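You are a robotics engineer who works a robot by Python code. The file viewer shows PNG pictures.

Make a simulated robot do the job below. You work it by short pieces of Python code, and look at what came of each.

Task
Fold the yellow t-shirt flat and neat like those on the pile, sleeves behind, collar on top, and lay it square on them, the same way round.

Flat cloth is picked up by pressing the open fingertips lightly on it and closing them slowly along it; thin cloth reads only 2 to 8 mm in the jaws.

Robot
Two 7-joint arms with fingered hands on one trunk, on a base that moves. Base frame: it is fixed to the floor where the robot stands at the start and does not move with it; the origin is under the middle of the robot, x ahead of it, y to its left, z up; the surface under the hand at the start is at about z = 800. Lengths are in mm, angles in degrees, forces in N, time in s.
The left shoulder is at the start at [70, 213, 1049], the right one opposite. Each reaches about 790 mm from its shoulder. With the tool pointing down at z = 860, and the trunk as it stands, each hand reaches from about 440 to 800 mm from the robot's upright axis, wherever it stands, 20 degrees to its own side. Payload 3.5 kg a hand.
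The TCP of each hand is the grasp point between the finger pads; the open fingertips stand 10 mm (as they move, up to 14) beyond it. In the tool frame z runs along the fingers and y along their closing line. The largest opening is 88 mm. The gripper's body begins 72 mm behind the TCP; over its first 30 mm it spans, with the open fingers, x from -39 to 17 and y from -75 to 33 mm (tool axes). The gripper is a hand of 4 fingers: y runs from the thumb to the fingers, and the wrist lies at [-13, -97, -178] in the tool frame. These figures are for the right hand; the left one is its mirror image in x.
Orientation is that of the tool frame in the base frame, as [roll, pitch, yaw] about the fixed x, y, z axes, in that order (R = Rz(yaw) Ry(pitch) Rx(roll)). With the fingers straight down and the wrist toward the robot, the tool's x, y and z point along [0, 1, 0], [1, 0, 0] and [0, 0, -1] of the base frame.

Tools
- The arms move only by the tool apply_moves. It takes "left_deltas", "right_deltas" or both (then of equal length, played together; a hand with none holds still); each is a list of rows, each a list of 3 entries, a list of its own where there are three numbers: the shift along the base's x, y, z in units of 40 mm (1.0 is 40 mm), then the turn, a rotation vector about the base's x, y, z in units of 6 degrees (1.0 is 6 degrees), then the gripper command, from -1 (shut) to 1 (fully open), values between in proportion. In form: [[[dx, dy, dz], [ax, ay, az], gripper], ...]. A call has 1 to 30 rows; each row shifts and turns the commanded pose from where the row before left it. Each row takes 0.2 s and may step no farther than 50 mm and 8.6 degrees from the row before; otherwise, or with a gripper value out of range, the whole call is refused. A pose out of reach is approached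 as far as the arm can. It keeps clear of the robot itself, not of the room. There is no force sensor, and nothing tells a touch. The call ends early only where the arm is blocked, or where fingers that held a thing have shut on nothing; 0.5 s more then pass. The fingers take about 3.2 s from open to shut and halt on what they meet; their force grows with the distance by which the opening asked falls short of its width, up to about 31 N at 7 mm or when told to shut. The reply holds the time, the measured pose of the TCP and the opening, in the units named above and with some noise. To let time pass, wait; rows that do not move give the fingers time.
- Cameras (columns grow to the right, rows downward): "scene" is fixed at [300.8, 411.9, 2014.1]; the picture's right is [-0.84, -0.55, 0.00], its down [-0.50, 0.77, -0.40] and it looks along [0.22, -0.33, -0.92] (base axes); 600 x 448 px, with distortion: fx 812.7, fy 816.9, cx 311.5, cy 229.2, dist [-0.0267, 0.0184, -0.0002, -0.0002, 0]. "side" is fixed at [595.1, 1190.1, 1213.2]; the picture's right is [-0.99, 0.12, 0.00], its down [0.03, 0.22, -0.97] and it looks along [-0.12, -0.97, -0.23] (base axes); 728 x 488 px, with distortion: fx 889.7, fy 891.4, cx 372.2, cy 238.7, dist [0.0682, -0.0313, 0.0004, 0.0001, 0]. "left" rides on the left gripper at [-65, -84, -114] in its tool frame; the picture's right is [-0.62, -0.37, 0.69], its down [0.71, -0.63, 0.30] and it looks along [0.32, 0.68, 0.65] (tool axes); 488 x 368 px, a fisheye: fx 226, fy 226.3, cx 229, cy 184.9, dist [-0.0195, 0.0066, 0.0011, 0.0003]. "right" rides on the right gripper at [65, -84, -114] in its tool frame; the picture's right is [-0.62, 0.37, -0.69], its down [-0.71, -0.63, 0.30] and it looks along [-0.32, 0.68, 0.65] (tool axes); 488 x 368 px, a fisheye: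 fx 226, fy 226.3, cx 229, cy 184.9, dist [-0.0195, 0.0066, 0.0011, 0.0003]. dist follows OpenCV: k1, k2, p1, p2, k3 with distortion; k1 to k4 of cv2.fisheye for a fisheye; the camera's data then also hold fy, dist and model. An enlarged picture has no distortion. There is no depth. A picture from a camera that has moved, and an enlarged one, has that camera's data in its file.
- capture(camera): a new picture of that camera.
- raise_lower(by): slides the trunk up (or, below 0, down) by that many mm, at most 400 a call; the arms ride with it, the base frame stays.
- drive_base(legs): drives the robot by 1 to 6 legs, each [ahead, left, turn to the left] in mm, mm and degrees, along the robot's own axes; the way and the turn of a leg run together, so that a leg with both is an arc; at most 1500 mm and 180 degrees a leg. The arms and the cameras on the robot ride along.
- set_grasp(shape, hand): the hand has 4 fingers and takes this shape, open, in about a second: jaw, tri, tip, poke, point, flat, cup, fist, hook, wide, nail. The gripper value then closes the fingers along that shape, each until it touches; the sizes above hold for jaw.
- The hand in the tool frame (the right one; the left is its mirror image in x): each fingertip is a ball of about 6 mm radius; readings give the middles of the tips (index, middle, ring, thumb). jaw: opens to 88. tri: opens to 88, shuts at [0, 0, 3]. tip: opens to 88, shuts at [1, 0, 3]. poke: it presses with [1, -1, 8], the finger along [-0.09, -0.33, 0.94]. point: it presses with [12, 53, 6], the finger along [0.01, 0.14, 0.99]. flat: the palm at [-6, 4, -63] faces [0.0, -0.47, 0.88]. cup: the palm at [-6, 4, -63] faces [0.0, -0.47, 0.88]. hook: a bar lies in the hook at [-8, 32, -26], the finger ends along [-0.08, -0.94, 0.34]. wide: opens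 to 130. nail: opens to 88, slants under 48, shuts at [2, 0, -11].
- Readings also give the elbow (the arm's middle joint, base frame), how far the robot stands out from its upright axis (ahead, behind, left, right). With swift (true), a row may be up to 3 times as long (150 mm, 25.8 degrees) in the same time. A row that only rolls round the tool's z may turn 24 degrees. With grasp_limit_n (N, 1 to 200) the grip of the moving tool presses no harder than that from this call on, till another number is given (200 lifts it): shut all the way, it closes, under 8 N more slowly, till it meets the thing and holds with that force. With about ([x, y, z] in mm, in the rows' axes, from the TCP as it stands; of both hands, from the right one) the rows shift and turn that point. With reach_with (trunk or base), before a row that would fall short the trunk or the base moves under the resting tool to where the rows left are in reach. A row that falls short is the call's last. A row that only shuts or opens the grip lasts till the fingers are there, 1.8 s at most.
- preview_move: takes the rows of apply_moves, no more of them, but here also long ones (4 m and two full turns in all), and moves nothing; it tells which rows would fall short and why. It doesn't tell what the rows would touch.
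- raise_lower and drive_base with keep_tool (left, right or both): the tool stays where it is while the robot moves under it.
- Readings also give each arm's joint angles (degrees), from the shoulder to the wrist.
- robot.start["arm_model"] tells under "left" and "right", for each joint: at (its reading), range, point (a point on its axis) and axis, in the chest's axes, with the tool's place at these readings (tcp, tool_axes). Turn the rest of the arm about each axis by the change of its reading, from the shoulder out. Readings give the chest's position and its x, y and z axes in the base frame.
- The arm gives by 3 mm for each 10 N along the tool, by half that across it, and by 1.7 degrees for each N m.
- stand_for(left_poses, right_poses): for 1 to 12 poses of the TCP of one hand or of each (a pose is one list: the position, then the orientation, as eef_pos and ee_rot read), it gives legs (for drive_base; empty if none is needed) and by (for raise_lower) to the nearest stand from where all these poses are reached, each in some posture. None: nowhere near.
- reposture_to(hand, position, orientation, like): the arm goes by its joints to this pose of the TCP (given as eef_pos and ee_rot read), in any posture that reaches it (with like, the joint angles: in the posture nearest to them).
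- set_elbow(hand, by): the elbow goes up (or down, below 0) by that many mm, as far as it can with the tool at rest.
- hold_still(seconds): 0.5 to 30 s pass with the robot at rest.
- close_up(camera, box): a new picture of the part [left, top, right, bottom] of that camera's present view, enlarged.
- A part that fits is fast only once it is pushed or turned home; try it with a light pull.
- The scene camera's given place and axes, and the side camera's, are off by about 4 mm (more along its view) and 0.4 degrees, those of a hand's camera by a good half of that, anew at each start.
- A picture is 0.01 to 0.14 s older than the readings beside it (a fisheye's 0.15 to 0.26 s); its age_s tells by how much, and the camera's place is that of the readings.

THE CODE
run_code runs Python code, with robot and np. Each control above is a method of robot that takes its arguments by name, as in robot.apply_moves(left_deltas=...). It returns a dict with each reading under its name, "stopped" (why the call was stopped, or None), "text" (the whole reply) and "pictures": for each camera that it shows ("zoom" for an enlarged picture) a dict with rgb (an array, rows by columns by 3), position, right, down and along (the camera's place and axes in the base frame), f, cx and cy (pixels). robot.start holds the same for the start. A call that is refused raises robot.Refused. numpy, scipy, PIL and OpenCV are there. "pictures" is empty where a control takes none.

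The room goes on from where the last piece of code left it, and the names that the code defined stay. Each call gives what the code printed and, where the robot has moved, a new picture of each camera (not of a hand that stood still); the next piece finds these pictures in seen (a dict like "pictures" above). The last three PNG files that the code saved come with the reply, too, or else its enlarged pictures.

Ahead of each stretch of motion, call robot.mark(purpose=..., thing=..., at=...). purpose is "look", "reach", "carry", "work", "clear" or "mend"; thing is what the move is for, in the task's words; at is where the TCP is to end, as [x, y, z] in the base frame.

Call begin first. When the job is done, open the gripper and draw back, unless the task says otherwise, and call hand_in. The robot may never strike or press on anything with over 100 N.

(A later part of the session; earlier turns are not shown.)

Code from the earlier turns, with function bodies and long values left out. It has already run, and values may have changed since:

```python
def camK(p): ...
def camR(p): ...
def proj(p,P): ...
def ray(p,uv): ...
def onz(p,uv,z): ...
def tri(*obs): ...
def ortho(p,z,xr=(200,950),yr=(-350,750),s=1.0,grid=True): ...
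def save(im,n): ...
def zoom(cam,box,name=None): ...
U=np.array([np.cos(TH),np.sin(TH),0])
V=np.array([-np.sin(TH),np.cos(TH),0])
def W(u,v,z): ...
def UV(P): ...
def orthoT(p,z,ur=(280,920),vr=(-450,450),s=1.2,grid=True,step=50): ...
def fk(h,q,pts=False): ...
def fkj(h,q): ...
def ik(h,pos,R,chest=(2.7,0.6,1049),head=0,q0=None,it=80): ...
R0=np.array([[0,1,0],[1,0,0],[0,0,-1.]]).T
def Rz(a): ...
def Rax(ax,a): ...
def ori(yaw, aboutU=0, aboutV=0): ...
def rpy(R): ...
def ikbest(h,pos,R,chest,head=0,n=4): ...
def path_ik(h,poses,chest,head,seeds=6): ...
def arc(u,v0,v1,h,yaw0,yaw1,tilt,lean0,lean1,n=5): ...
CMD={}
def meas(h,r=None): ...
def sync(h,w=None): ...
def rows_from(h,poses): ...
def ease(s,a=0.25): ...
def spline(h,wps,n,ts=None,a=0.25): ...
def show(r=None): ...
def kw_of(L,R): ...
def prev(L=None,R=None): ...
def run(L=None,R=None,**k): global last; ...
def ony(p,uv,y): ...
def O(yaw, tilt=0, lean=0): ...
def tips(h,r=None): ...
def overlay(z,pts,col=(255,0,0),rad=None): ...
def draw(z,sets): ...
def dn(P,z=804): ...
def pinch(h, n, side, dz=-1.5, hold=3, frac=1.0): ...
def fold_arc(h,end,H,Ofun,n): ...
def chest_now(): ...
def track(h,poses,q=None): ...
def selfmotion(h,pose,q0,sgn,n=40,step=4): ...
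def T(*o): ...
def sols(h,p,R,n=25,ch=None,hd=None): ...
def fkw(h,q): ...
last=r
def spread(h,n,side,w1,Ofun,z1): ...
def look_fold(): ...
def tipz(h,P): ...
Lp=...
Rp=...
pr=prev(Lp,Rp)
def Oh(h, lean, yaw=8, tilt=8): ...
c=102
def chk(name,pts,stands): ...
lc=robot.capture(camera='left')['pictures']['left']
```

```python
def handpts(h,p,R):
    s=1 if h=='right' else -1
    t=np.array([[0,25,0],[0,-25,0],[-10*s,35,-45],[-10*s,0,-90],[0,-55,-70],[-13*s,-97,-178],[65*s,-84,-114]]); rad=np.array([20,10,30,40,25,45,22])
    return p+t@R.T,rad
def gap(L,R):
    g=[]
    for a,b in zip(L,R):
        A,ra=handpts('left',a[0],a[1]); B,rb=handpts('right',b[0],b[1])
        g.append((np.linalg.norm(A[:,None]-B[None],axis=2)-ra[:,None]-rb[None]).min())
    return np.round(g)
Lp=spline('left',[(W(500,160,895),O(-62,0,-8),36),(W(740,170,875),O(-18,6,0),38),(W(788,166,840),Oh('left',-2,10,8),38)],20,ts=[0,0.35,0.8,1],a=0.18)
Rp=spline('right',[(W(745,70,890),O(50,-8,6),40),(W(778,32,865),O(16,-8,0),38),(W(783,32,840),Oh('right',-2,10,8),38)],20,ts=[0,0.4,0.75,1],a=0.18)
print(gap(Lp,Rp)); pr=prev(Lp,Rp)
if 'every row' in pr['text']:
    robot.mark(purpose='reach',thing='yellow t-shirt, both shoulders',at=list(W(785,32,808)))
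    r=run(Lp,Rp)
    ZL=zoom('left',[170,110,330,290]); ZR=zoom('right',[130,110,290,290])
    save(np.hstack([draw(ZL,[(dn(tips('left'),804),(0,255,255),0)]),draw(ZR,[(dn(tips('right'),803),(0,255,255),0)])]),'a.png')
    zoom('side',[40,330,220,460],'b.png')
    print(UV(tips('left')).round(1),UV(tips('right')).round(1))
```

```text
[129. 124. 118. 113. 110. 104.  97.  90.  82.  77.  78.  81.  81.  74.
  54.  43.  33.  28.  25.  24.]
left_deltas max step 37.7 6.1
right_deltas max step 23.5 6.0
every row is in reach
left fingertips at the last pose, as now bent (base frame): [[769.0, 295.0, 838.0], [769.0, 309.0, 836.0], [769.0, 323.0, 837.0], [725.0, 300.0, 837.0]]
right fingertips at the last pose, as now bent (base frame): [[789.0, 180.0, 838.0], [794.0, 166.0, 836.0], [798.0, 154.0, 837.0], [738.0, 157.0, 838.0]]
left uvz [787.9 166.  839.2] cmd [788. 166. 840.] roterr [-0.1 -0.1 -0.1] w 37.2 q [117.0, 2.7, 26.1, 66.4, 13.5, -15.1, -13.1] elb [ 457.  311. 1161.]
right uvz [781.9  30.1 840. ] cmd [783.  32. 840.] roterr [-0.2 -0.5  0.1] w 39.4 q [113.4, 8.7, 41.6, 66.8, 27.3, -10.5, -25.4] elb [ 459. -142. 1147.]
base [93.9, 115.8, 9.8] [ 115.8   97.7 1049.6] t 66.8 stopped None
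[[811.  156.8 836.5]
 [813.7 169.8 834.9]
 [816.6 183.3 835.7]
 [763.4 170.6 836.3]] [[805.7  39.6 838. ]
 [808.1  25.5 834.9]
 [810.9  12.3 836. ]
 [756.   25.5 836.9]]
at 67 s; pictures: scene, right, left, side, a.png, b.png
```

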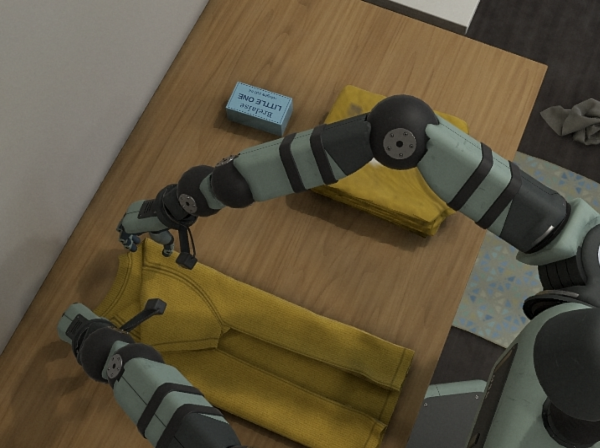

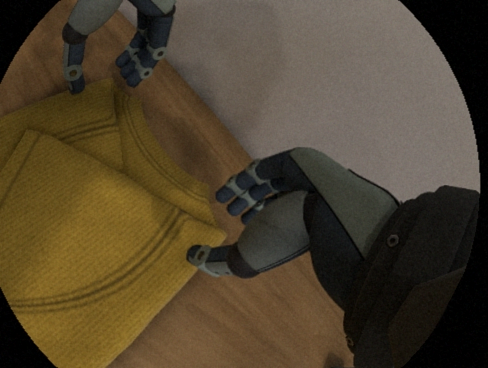

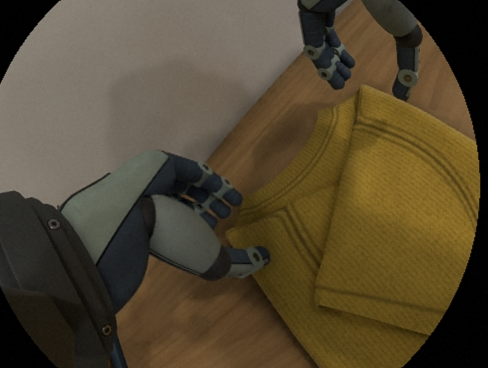

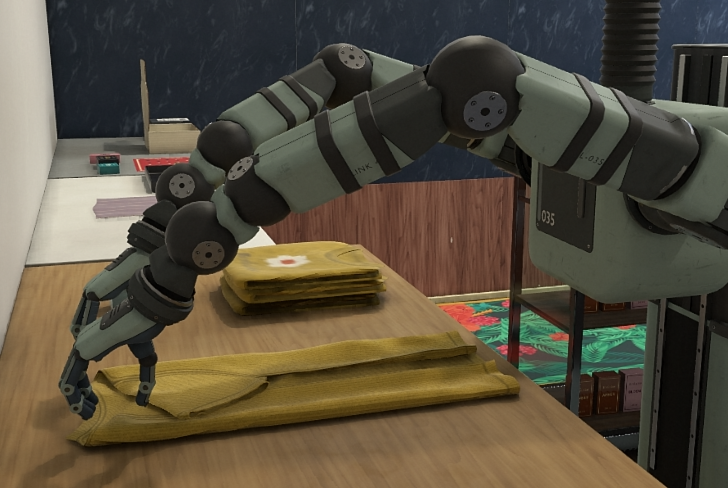

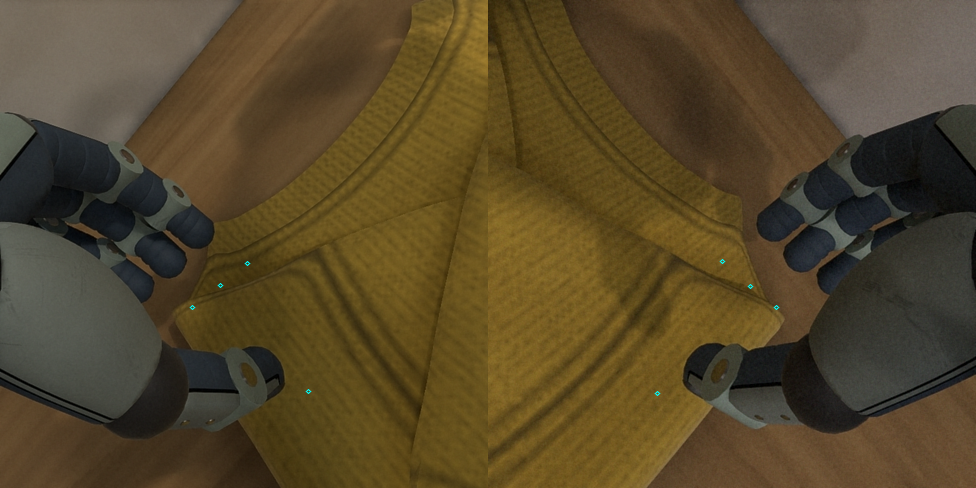

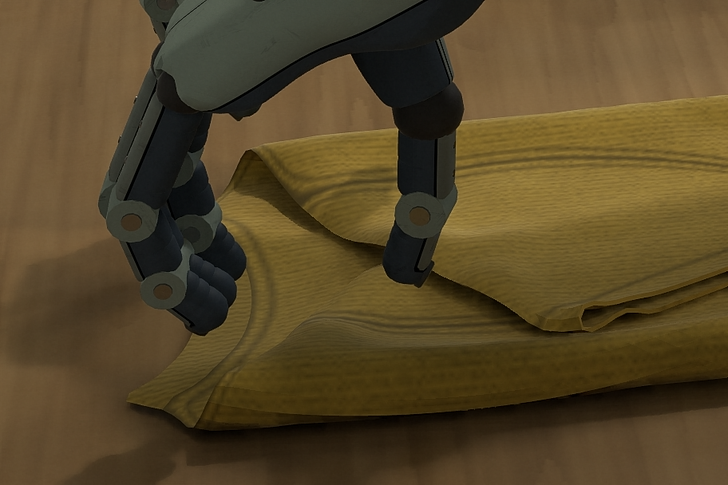

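```python
Lp=spline('left',[(W(791,166,809),Oh('left',-2,10,8),38)],6,a=0.4)
Rp=spline('right',[(W(784,33,808.5),Oh('right',-2,10,8),38)],6,a=0.4)
r=run(Lp,Rp)
ZL=zoom('left',[170,110,330,290]); ZR=zoom('right',[130,110,290,290])
save(np.hstack([ZL['rgb'],ZR['rgb']]),'a.png'); zoom('side',[40,330,220,460],'b.png')
```

```text
left uvz [791.1 165.7 810.8] cmd [791. 166. 809.] roterr [-0.1 -0.2 -0.1] w 37.8 q [112.7, 2.0, 25.4, 63.5, 12.2, -13.6, -13.5] elb [ 464.  308. 1140.]
right uvz [782.2  31.6 809.4] cmd [784.   33.  808.5] roterr [-0.2 -0.5  0.2] w 38.9 q [109.6, 8.0, 40.6, 65.3, 25.1, -8.4, -25.7] elb [ 466. -138. 1128.]
base [93.9, 115.8, 9.8] [ 114.6   97.6 1049.8] t 69.1 stopped None
at 69 s; pictures: scene, right, left, side, a.png, b.png
```

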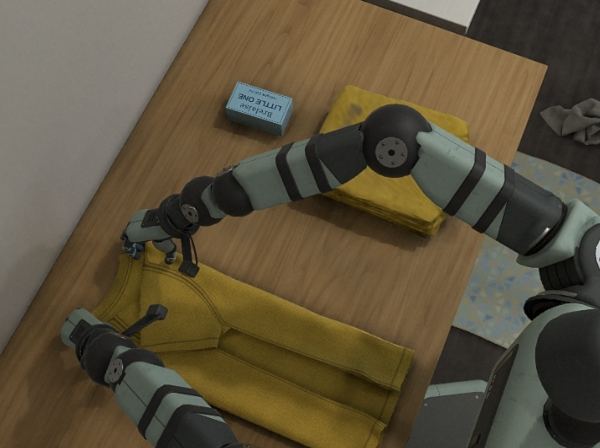

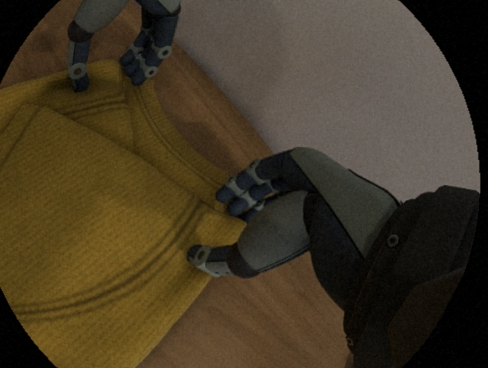

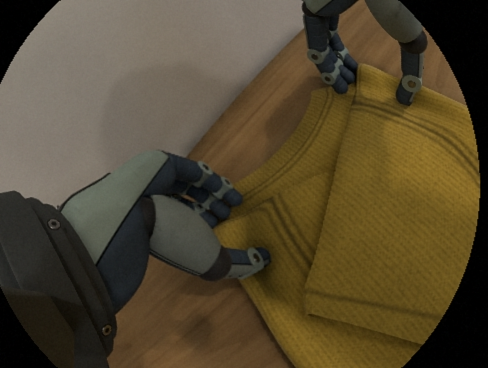

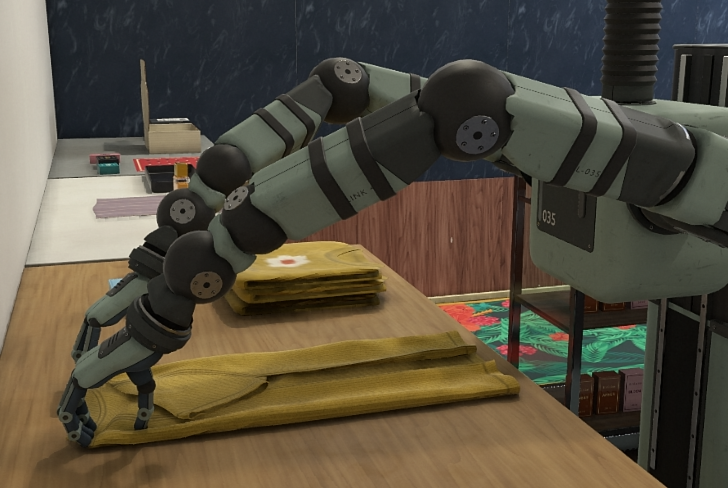

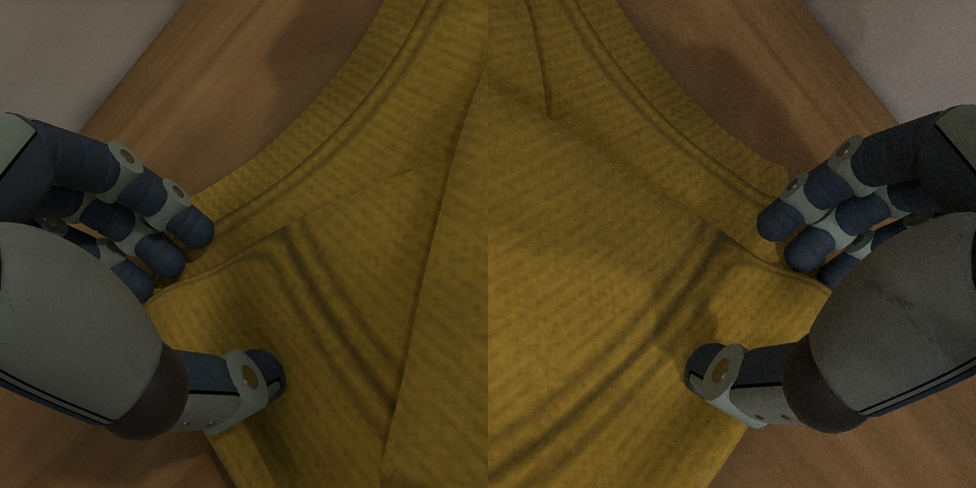

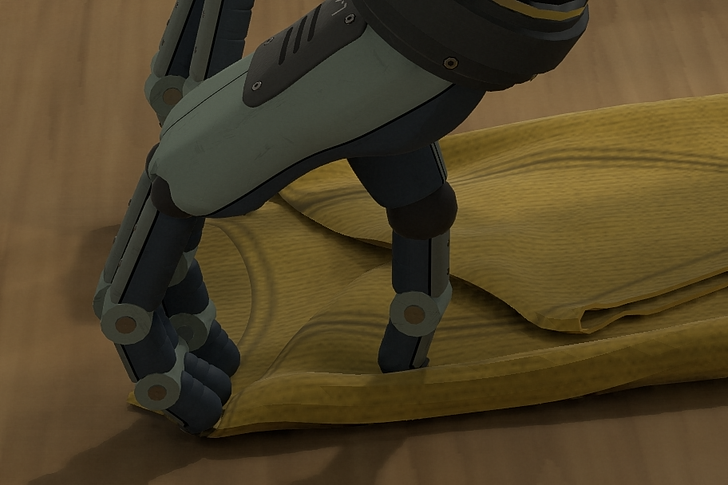

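```python
robot.mark(purpose='work',thing='yellow t-shirt, pinch both shoulders',at=list(W(762,30,807)))
Lp=pinch('left',10,-1,dz=-0.5,frac=1.3); Rp=pinch('right',10,-1,dz=-1.5,frac=1.3)
r=run(Lp,Rp); print(r['left_fingertips'],r['right_fingertips'])
ZL=zoom('left',[170,110,330,290]); ZR=zoom('right',[130,110,290,290])
save(np.hstack([ZL['rgb'],ZR['rgb']]),'a.png'); zoom('side',[40,330,220,460],'b.png')
sc=robot.capture(camera='scene')['pictures']['scene']; save(orthoT(sc,808,(290,900),(-100,260),1.3),'c.png')
print(UV(tips('left')).round(1),UV(tips('right')).round(1))
```

```text
left uvz [769.5 169.2 810.1] cmd [769.2 169.8 808.5] roterr [-0.1 -0.4 -0.1] w 4.2 q [116.4, 4.1, 25.6, 72.7, 12.3, -8.6, -12.8] elb [ 457.  318. 1157.]
right uvz [760.7  27.8 808.6] cmd [762.2  29.2 807. ] roterr [-0.1 -0.7  0.3] w 3.3 q [111.7, 11.8, 42.7, 74.0, 26.8, -3.1, -25.7] elb [ 461. -157. 1137.]
base [93.9, 115.8, 9.8] [ 115.    97.6 1048.7] t 72.2 stopped None
[[-5.2, 10.9, 4.7], [10.2, 7.0, 2.6], [24.4, 3.6, -0.1], [-1.2, -1.0, -0.6]] [[5.0, 9.5, 3.3], [-10.8, 4.8, 2.1], [-23.2, 3.3, 1.3], [0.9, 0.1, -2.3]]
[[779.2 161.5 806.2]
 [778.  177.5 806. ]
 [777.2 192.3 806.7]
 [768.3 168.2 810.9]] [[769.1  34.8 806. ]
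 [767.3  18.4 805. ]
 [768.    6.  804.1]
 [760.7  28.4 811. ]]
at 72 s; pictures: scene, right, left, side, a.png, b.png, c.png
```

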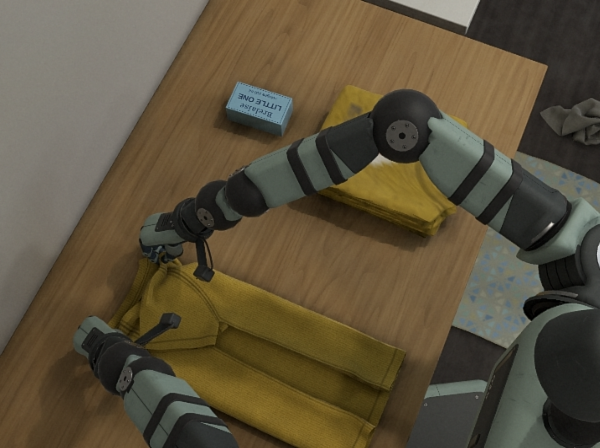

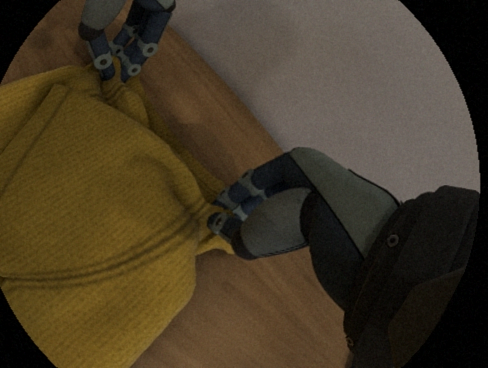

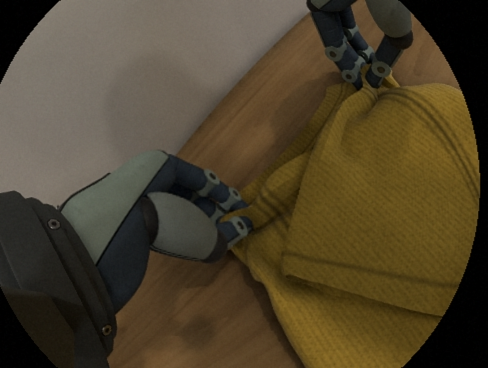

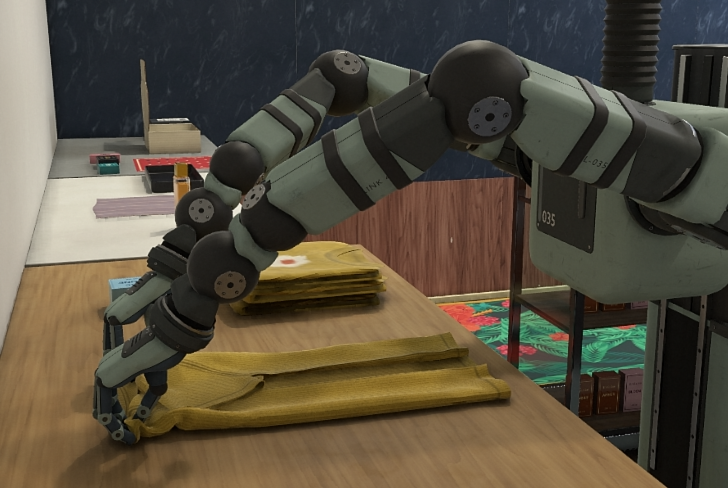

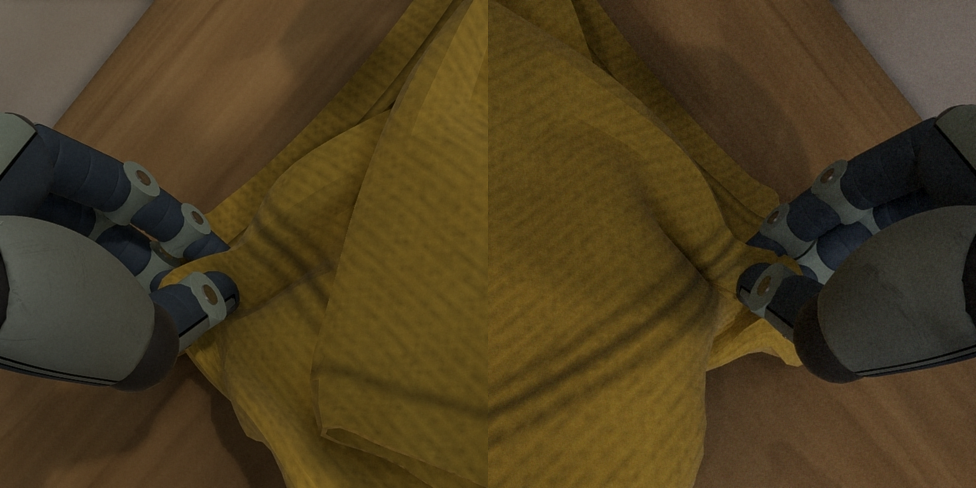

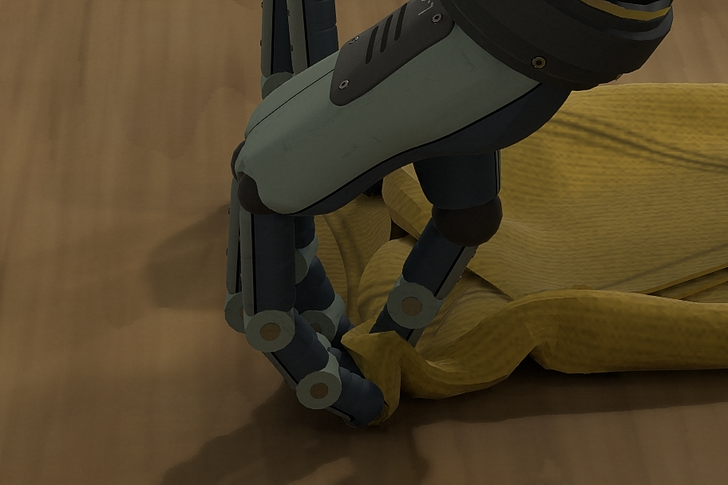

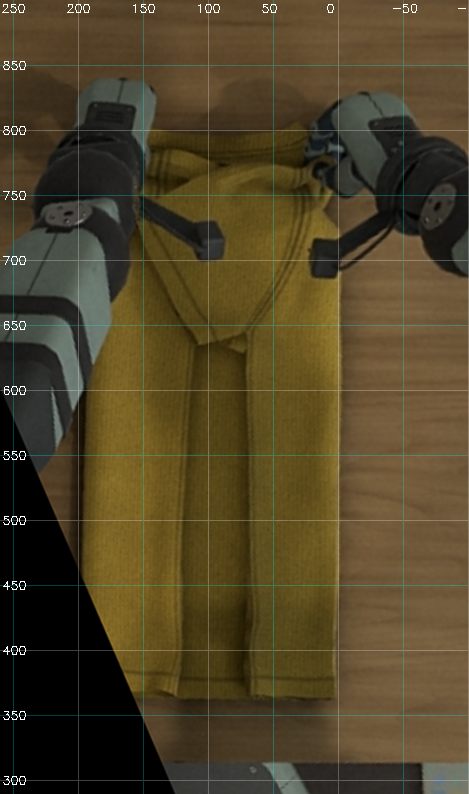

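```python
def seq(h,v,u0,cz,pts,q0):
    q=np.array(q0,float); out=[]
    for (a,b) in zip(pts[:-1],pts[1:]):
        for s in np.linspace(0.2,1,5):
            u,z,l=np.array(a)+(np.array(b)-np.array(a))*s
            q,e,P=ik(h,W(u,v,z),Oh(h,l,10,8),W(u0,98,cz),10,q)
        out.append((round(e),q.round().astype(int).tolist()))
    return out
for h,v in (('right',29),):
    o=seq(h,v,114,1049,[(762,808,-2),(765,860,5),(735,920,15),(700,950,22)],last[h+'_joint angles']); print(o)
    for back in (200,230,260):
        print(back); 
        for x in seq(h,v,114-back,1049,[(700-back,950,22),(430,870,35),(405,835,35),(410,835,0),(330,830,-12)],o[-1][1]): print('   ',x)
```

```text
[(0, [117, 14, 44, 79, 27, 2, -25]), (0, [128, 19, 45, 97, 29, 15, -22]), (0, [134, 23, 46, 110, 31, 26, -18])]
200
    (0, [124, 19, 39, 129, 27, 68, -15])
    (0, [118, 17, 37, 132, 25, 77, -14])
    (0, [121, 27, 54, 117, 43, 20, -13])
    (0, [124, 28, 56, 127, 48, 11, -2])
230
    (0, [123, 20, 36, 123, 15, 63, -26])
    (0, [121, 15, 29, 126, 5, 71, -28])
    (0, [119, 26, 53, 110, 41, 17, -17])
    (0, [123, 28, 55, 120, 47, 9, -7])
260
    (0, [122, 20, 35, 117, 10, 58, -31])
    (0, [119, 17, 30, 120, 1, 65, -34])
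    (0, [119, 23, 51, 102, 37, 13, -20])
    (0, [122, 25, 53, 113, 44, 5, -11])
at 72 s; pictures: none, as the robot has not moved
```

```python
Lp=spline('left',[(W(772,170,850),Oh('left',5,10,8),0),(W(745,171,910),Oh('left',14,10,8),0),(W(700,172,955),Oh('left',22,10,8),0)],12)
Rp=spline('right',[(W(764,29.5,848),Oh('right',5,10,8),0),(W(738,31,905),Oh('right',14,10,8),0),(W(696,32,948),Oh('right',22,10,8),0)],12)
pr=prev(Lp,Rp)
if 'every row' in pr['text']:
    robot.mark(purpose='work',thing='yellow t-shirt, fold collar half over to the hem',at=list(W(420,35,835)))
    r=run(Lp,Rp)
    zoom('side',[60,200,560,470],'b.png')
```

```text
left_deltas max step 19.9 3.0
right_deltas max step 19.0 3.0
every row is in reach
left fingertips at the last pose, as now bent (base frame): [[671.0, 285.0, 956.0], [667.0, 300.0, 955.0], [664.0, 315.0, 955.0], [658.0, 289.0, 956.0]]
right fingertips at the last pose, as now bent (base frame): [[685.0, 158.0, 949.0], [687.0, 142.0, 948.0], [690.0, 131.0, 947.0], [678.0, 151.0, 950.0]]
left uvz [699.6 171.9 955. ] cmd [700. 172. 955.] roterr [0.1 0.3 0.2] w 0.0 q [145.1, 12.0, 29.3, 112.2, 18.0, 22.8, -9.0] elb [ 370.  357. 1274.]
right uvz [694.2  30.1 947.9] cmd [696.  32. 948.] roterr [-0.2 -0.2 -0.1] w 1.5 q [135.1, 22.5, 46.1, 112.5, 32.7, 27.8, -16.7] elb [ 393. -209. 1234.]
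base [93.9, 115.8, 9.8] [ 114.3   97.5 1049.6] t 74.9 stopped None
at 75 s; pictures: scene, right, left, side, b.png
```

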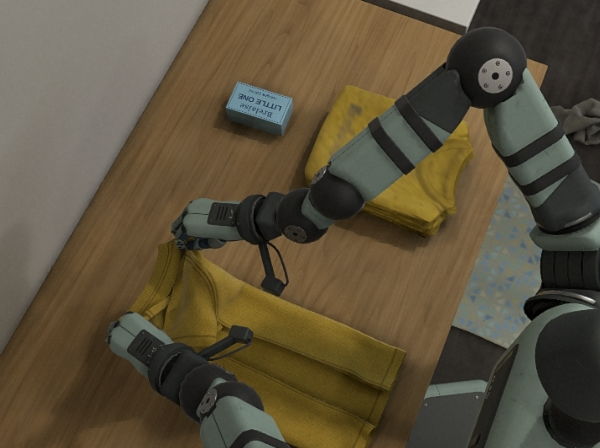

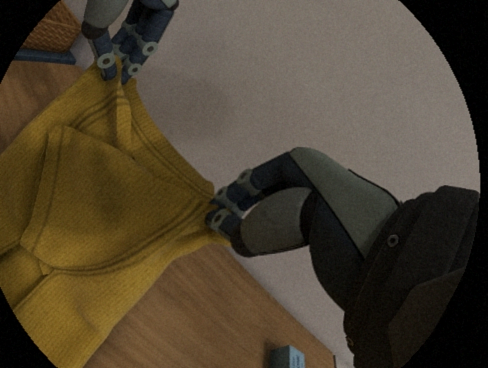

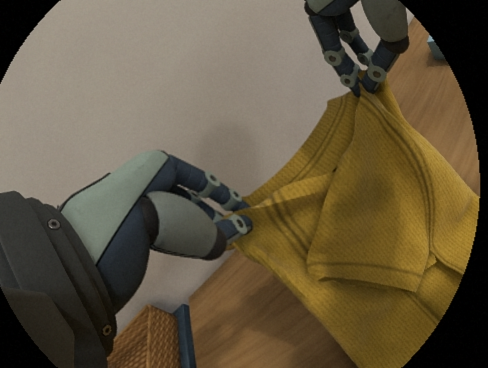

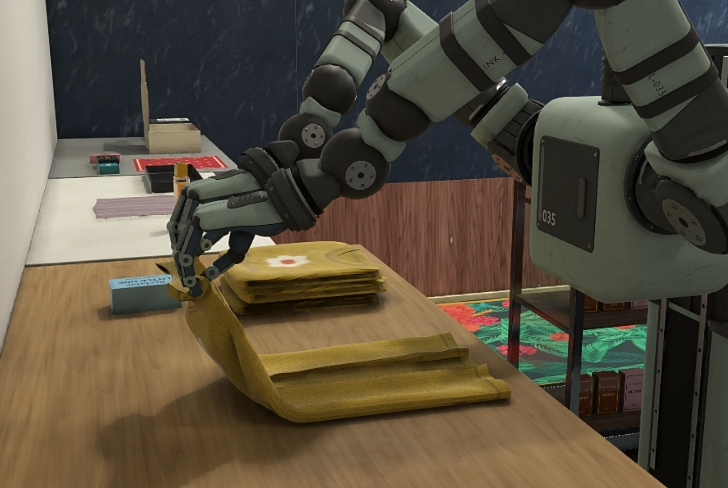

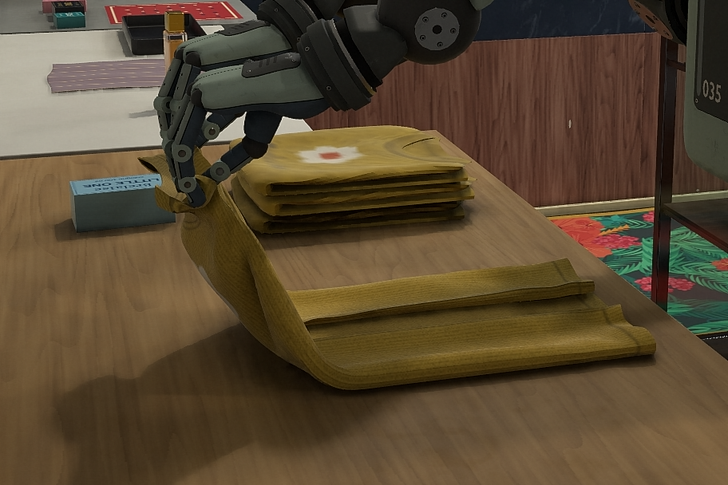

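```python
def drive(legs,**k):
    global last
    b0=np.array(last['robot x, y, heading']); r=robot.drive_base(legs=legs,**k); last=r; b1=np.array(r['robot x, y, heading'])
    if 'keep_tool' not in k:
        Rd=Rz(b1[2]-b0[2])
        for h in ('left','right'):
            p,R,w=CMD[h]; CMD[h]=(Rd@(p-np.r_[b0[:2],0])+np.r_[b1[:2],0],Rd@R,w)
    show()
    if r['stopped']: print(r['text'])
    return r
r=drive([[-205,0,0]])
zoom('side',[200,200,600,470],'b.png')
```

```text
left uvz [493.8 172.7 954.1] cmd [492.9 173.9 955. ] roterr [-0.1  0.1  0.2] w 0.0 q [144.8, 12.1, 29.2, 112.1, 17.8, 23.2, -9.1] elb [ 163.  358. 1274.]
right uvz [487.4  31.  946.6] cmd [488.9  33.9 948. ] roterr [-0.2 -0.1 -0.1] w 1.5 q [135.0, 22.4, 46.0, 112.5, 32.7, 27.8, -16.6] elb [ 186. -208. 1234.]
base [-110.4, 81.7, 9.8] [ -92.2   98.3 1049.8] t 77.5 stopped None
at 78 s; pictures: scene, right, left, side, b.png
```

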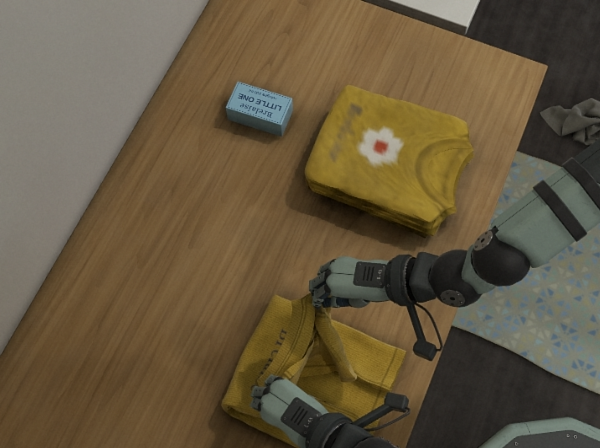

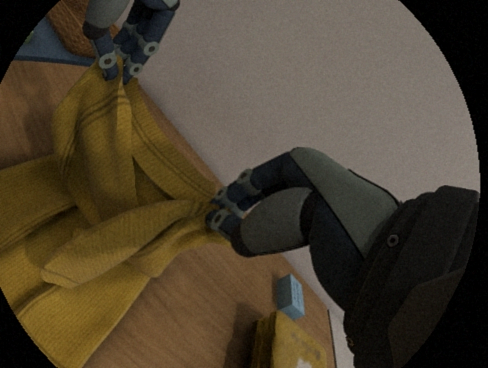

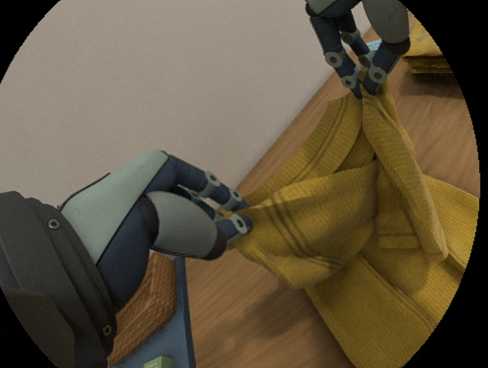

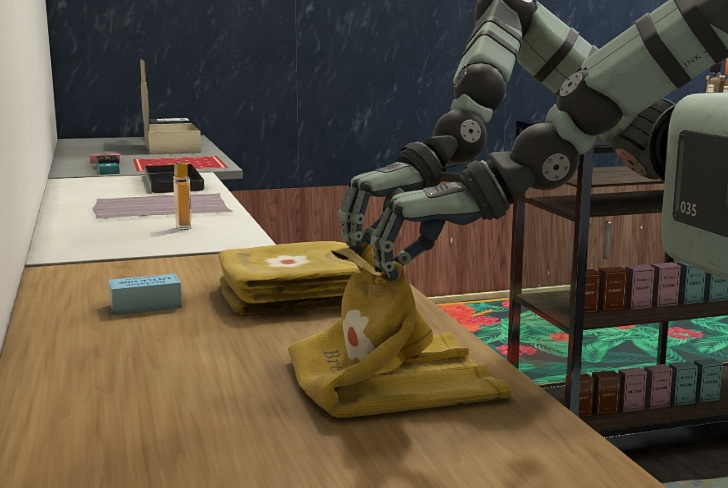

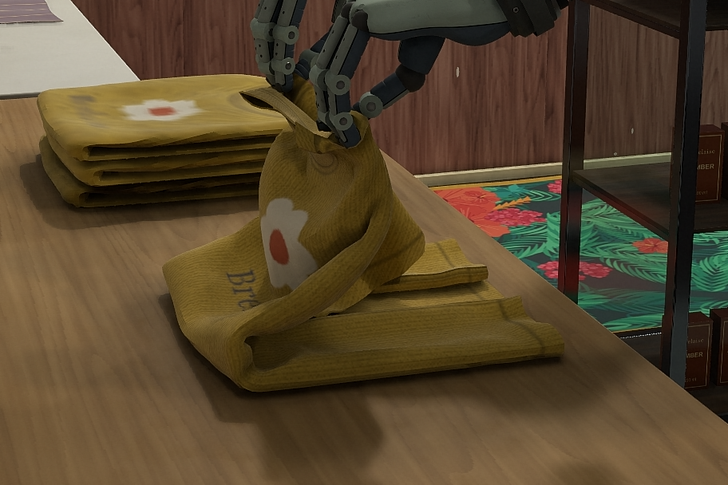

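```python
S8=dict(seen)
Za=zoom('scene',[205,250,425,448],'a.png')
ZL=zoom('left',[230,60,488,330]); ZR=zoom('right',[0,50,260,320])
save(np.clip(np.hstack([ZL['rgb'],ZR['rgb']])*1.3,0,255).astype(np.uint8),'b.png')
save(np.hstack([orthoT(S8['scene'],812,(290,700),(-60,260),1.6),orthoT(S8['side'],803,(290,700),(-60,260),1.6)]),'c.png')
```

```text
at 78 s; pictures: a.png, b.png, c.png
```

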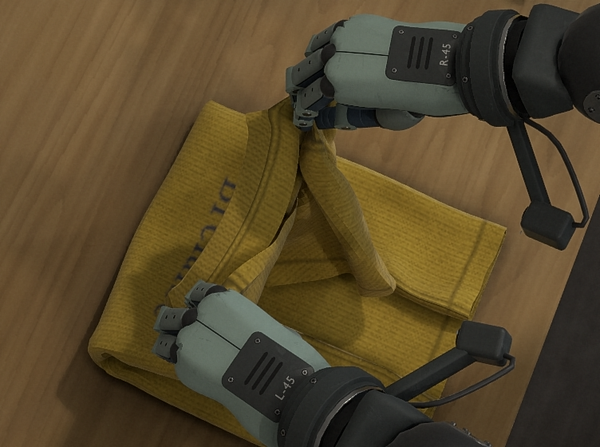

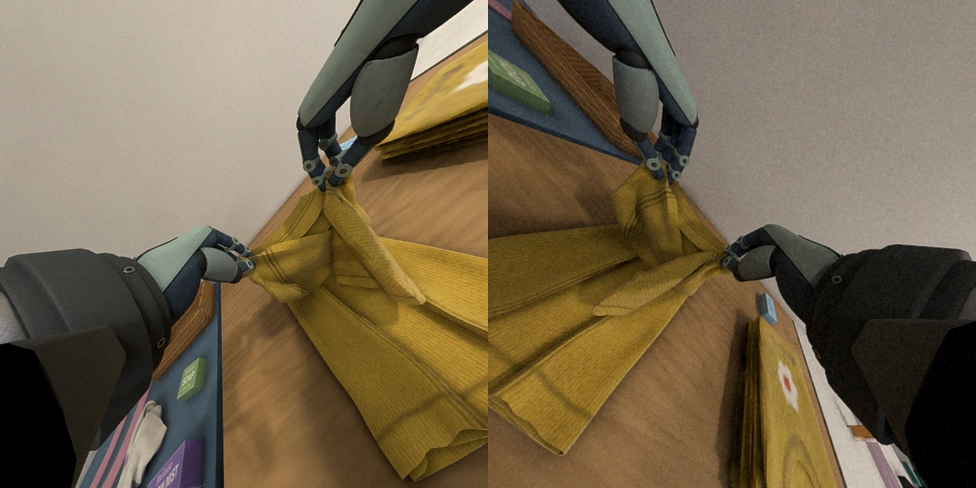

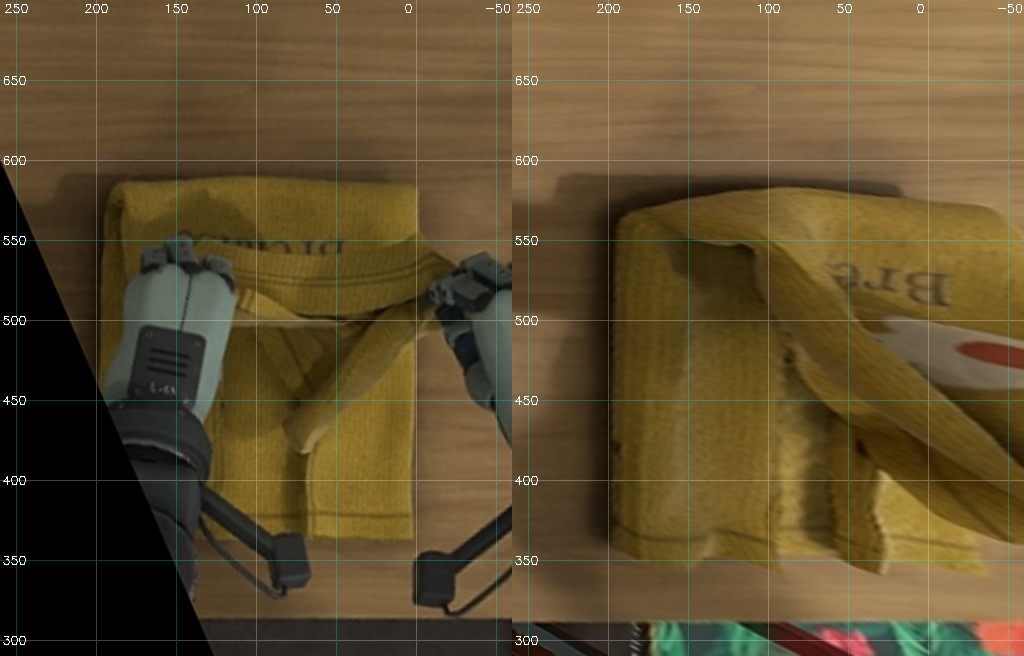

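```python
print('R sleeve tip',T((ZL,(425,303)),(ZR,(594-488,313)),(Za,(394,292))))
print('L sleeve tip?',T((ZL,(335,286)),(Za,(262,286))))
ZL2=zoom('left',[340,130,480,290]); ZR2=zoom('right',[20,150,200,310]); ZS2=zoom('side',[290,270,470,420])
save(np.clip(np.hstack([ZL2['rgb'],ZR2['rgb']])*1.4,0,255).astype(np.uint8),'a.png'); save(np.clip(ZS2['rgb']*1.3,0,255).astype(np.uint8),'b.png')
```

```text
R sleeve tip (array([410.9,  83.7, 840.9]), [3.6, 2.2, 5.2])
L sleeve tip? (array([496.9, 107.3, 795.1]), [7.4, 7.4])
at 78 s; pictures: a.png, b.png
```

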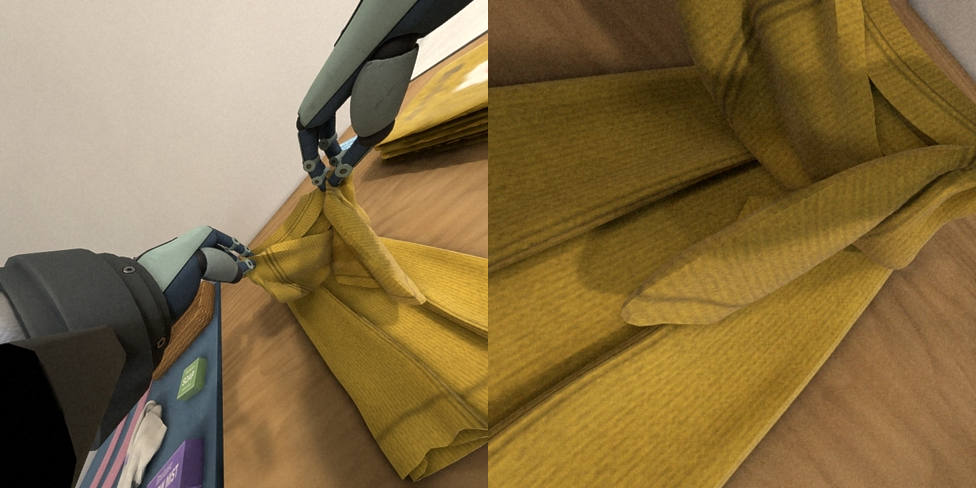

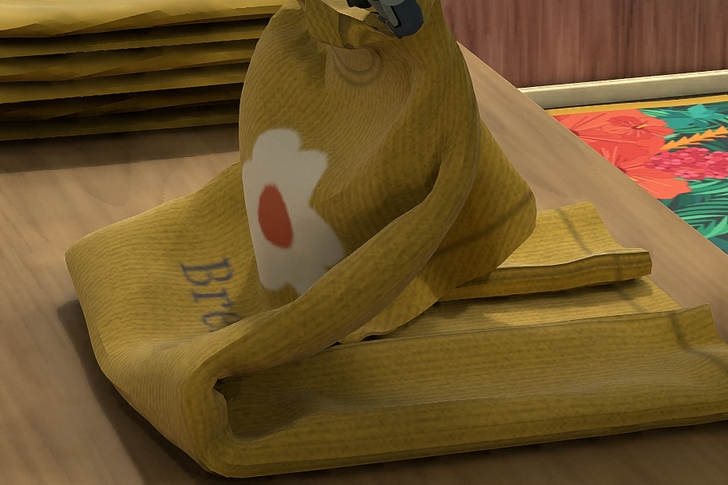

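```python
Lp=spline('left',[(W(497,200,950),Oh('left',22,10,8),0),(W(497,217,930),Oh('left',23,10,8),0)],7,a=0.35)
Rp=spline('right',[(W(495,61,944),Oh('right',22,10,8),0),(W(495,78,923),Oh('right',23,10,8),0)],7,a=0.35)
pr=prev(Lp,Rp)
def look_half():
    global ZL,ZR,ZS,Za
    ZL=zoom('left',[290,100,470,300]); ZR=zoom('right',[20,130,220,330]); ZS=zoom('side',[290,270,530,430]); Za=zoom('scene',[205,270,425,448],'c.png')
    save(np.clip(np.hstack([ZL['rgb'],ZR['rgb']])*1.4,0,255).astype(np.uint8),'a.png'); save(np.clip(ZS['rgb']*1.3,0,255).astype(np.uint8),'b.png')
if 'every row' in pr['text']:
    r=run(Lp,Rp); look_half()
```

```text
left_deltas max step 11.2 0.4
right_deltas max step 11.6 0.4
every row is in reach
left fingertips at the last pose, as now bent (base frame): [[464.0, 292.0, 931.0], [456.0, 310.0, 930.0], [454.0, 322.0, 929.0], [452.0, 297.0, 930.0]]
right fingertips at the last pose, as now bent (base frame): [[479.0, 169.0, 923.0], [482.0, 157.0, 923.0], [483.0, 139.0, 922.0], [473.0, 163.0, 925.0]]
left uvz [497.  215.9 929.7] cmd [497. 217. 930.] roterr [-0.3 -0.2  0.2] w 0.0 q [142.3, 18.4, 23.2, 114.2, 10.0, 27.8, -18.4] elb [ 169.  393. 1258.]
right uvz [493.   75.4 922. ] cmd [495.  78. 923.] roterr [-0.3 -0.1 -0. ] w 1.5 q [130.0, 13.5, 47.6, 108.0, 34.5, 31.7, -11.2] elb [ 210. -163. 1222.]
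base [-110.4, 81.6, 9.8] [ -92.6   98.6 1049.8] t 80.3 stopped None
at 80 s; pictures: scene, right, left, side, c.png, a.png, b.png
```

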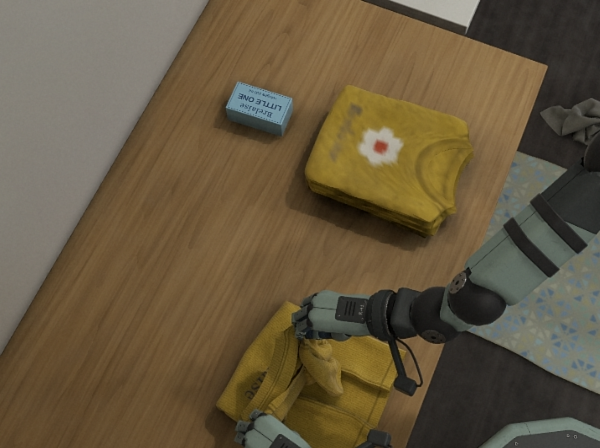

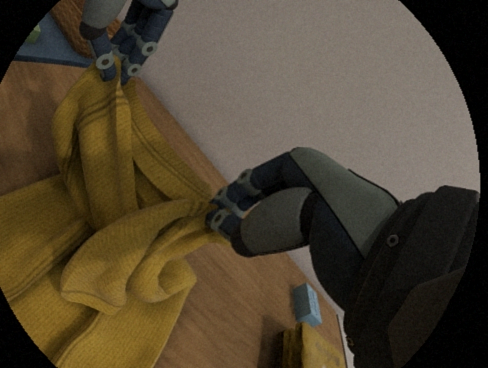

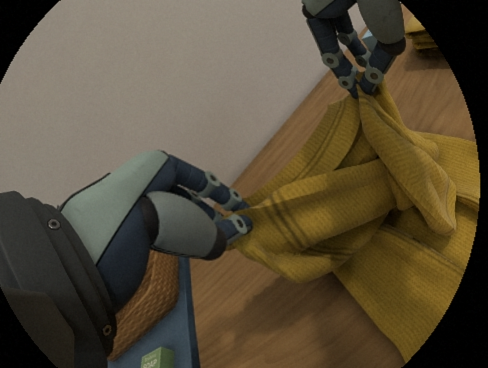

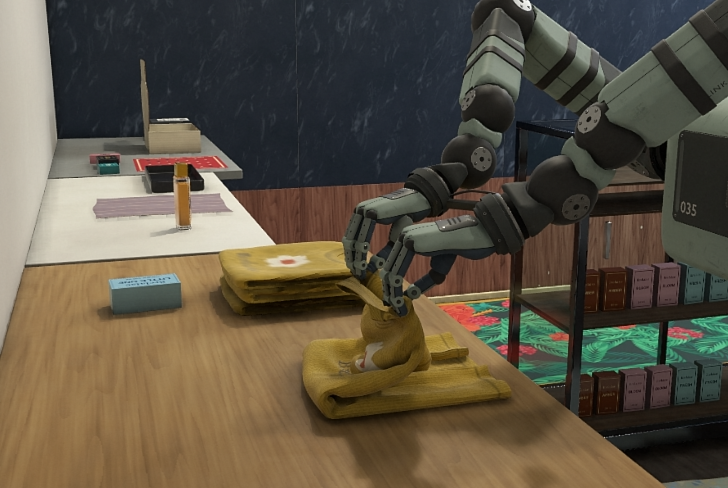

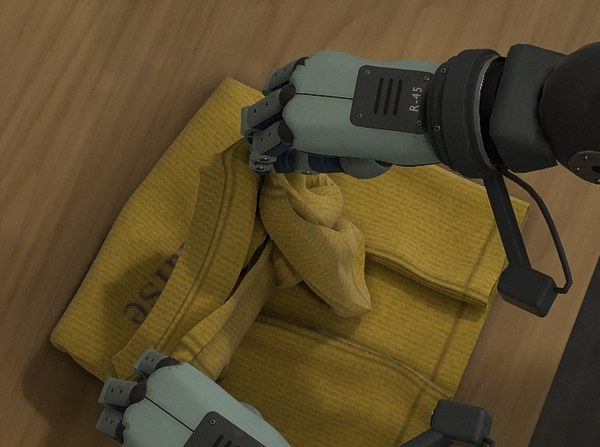

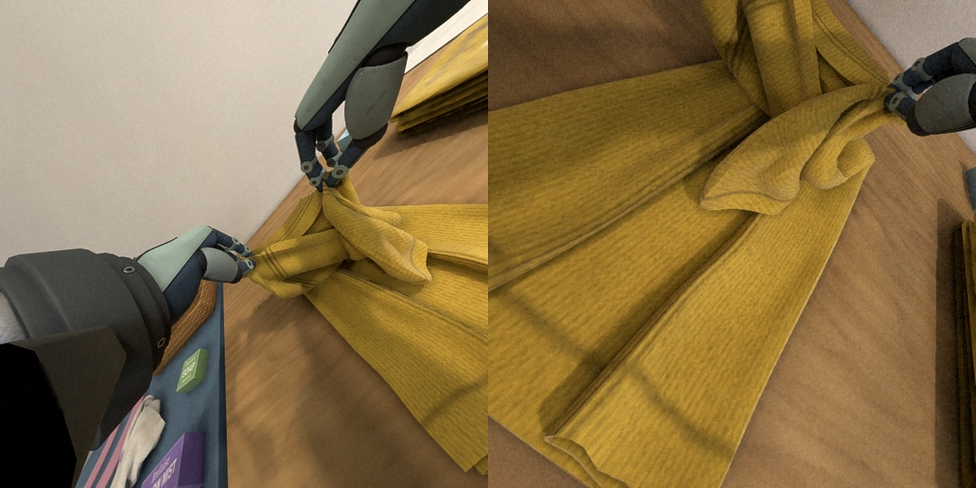

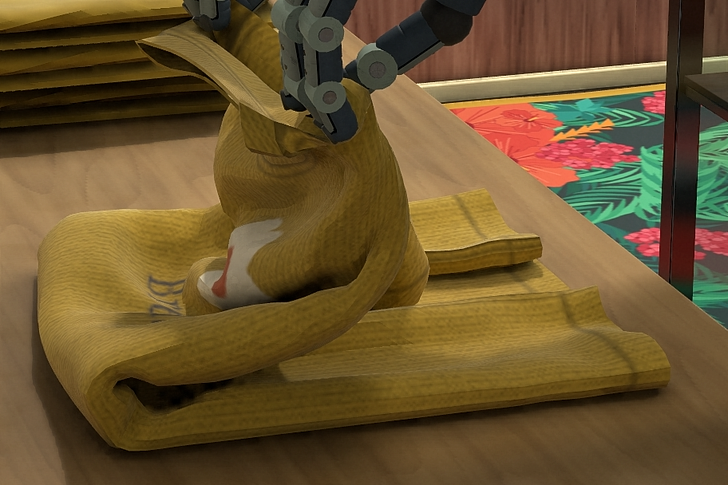

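```python
Lp=spline('left',[(W(455,190,922),Oh('left',27,10,8),0),(W(420,176,888),Oh('left',32,10,8),0),(W(400,176,850),Oh('left',35,10,8),0)],12,a=0.25)
Rp=spline('right',[(W(460,48,916),Oh('right',27,10,8),0),(W(428,34,884),Oh('right',32,10,8),0),(W(410,35,850),Oh('right',35,10,8),0)],12,a=0.25)
pr=prev(Lp,Rp)
if 'every row' in pr['text']:
    r=run(Lp,Rp); look_half()
```

```text
left_deltas max step 17.2 1.6
right_deltas max step 16.0 1.6
every row is in reach
left fingertips at the last pose, as now bent (base frame): [[375.0, 235.0, 853.0], [367.0, 252.0, 851.0], [366.0, 265.0, 850.0], [364.0, 240.0, 850.0]]
right fingertips at the last pose, as now bent (base frame): [[402.0, 112.0, 852.0], [405.0, 100.0, 851.0], [407.0, 82.0, 850.0], [396.0, 106.0, 852.0]]
left uvz [400.2 174.7 849.5] cmd [400. 176. 850.] roterr [-0.1 -0.1  0.1] w 0.0 q [122.0, 12.0, 37.9, 133.1, 45.3, 74.7, 9.0] elb [ 234.  355. 1186.]
right uvz [407.5  32.8 850.1] cmd [410.  35. 850.] roterr [-0.1  0.2  0. ] w 1.5 q [119.6, 16.6, 41.4, 131.0, 37.6, 73.3, -4.9] elb [ 235. -182. 1174.]
base [-110.4, 81.6, 9.8] [ -92.8   98.3 1050.3] t 83.9 stopped None
at 85 s; pictures: scene, right, left, side, c.png, a.png, b.png
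```

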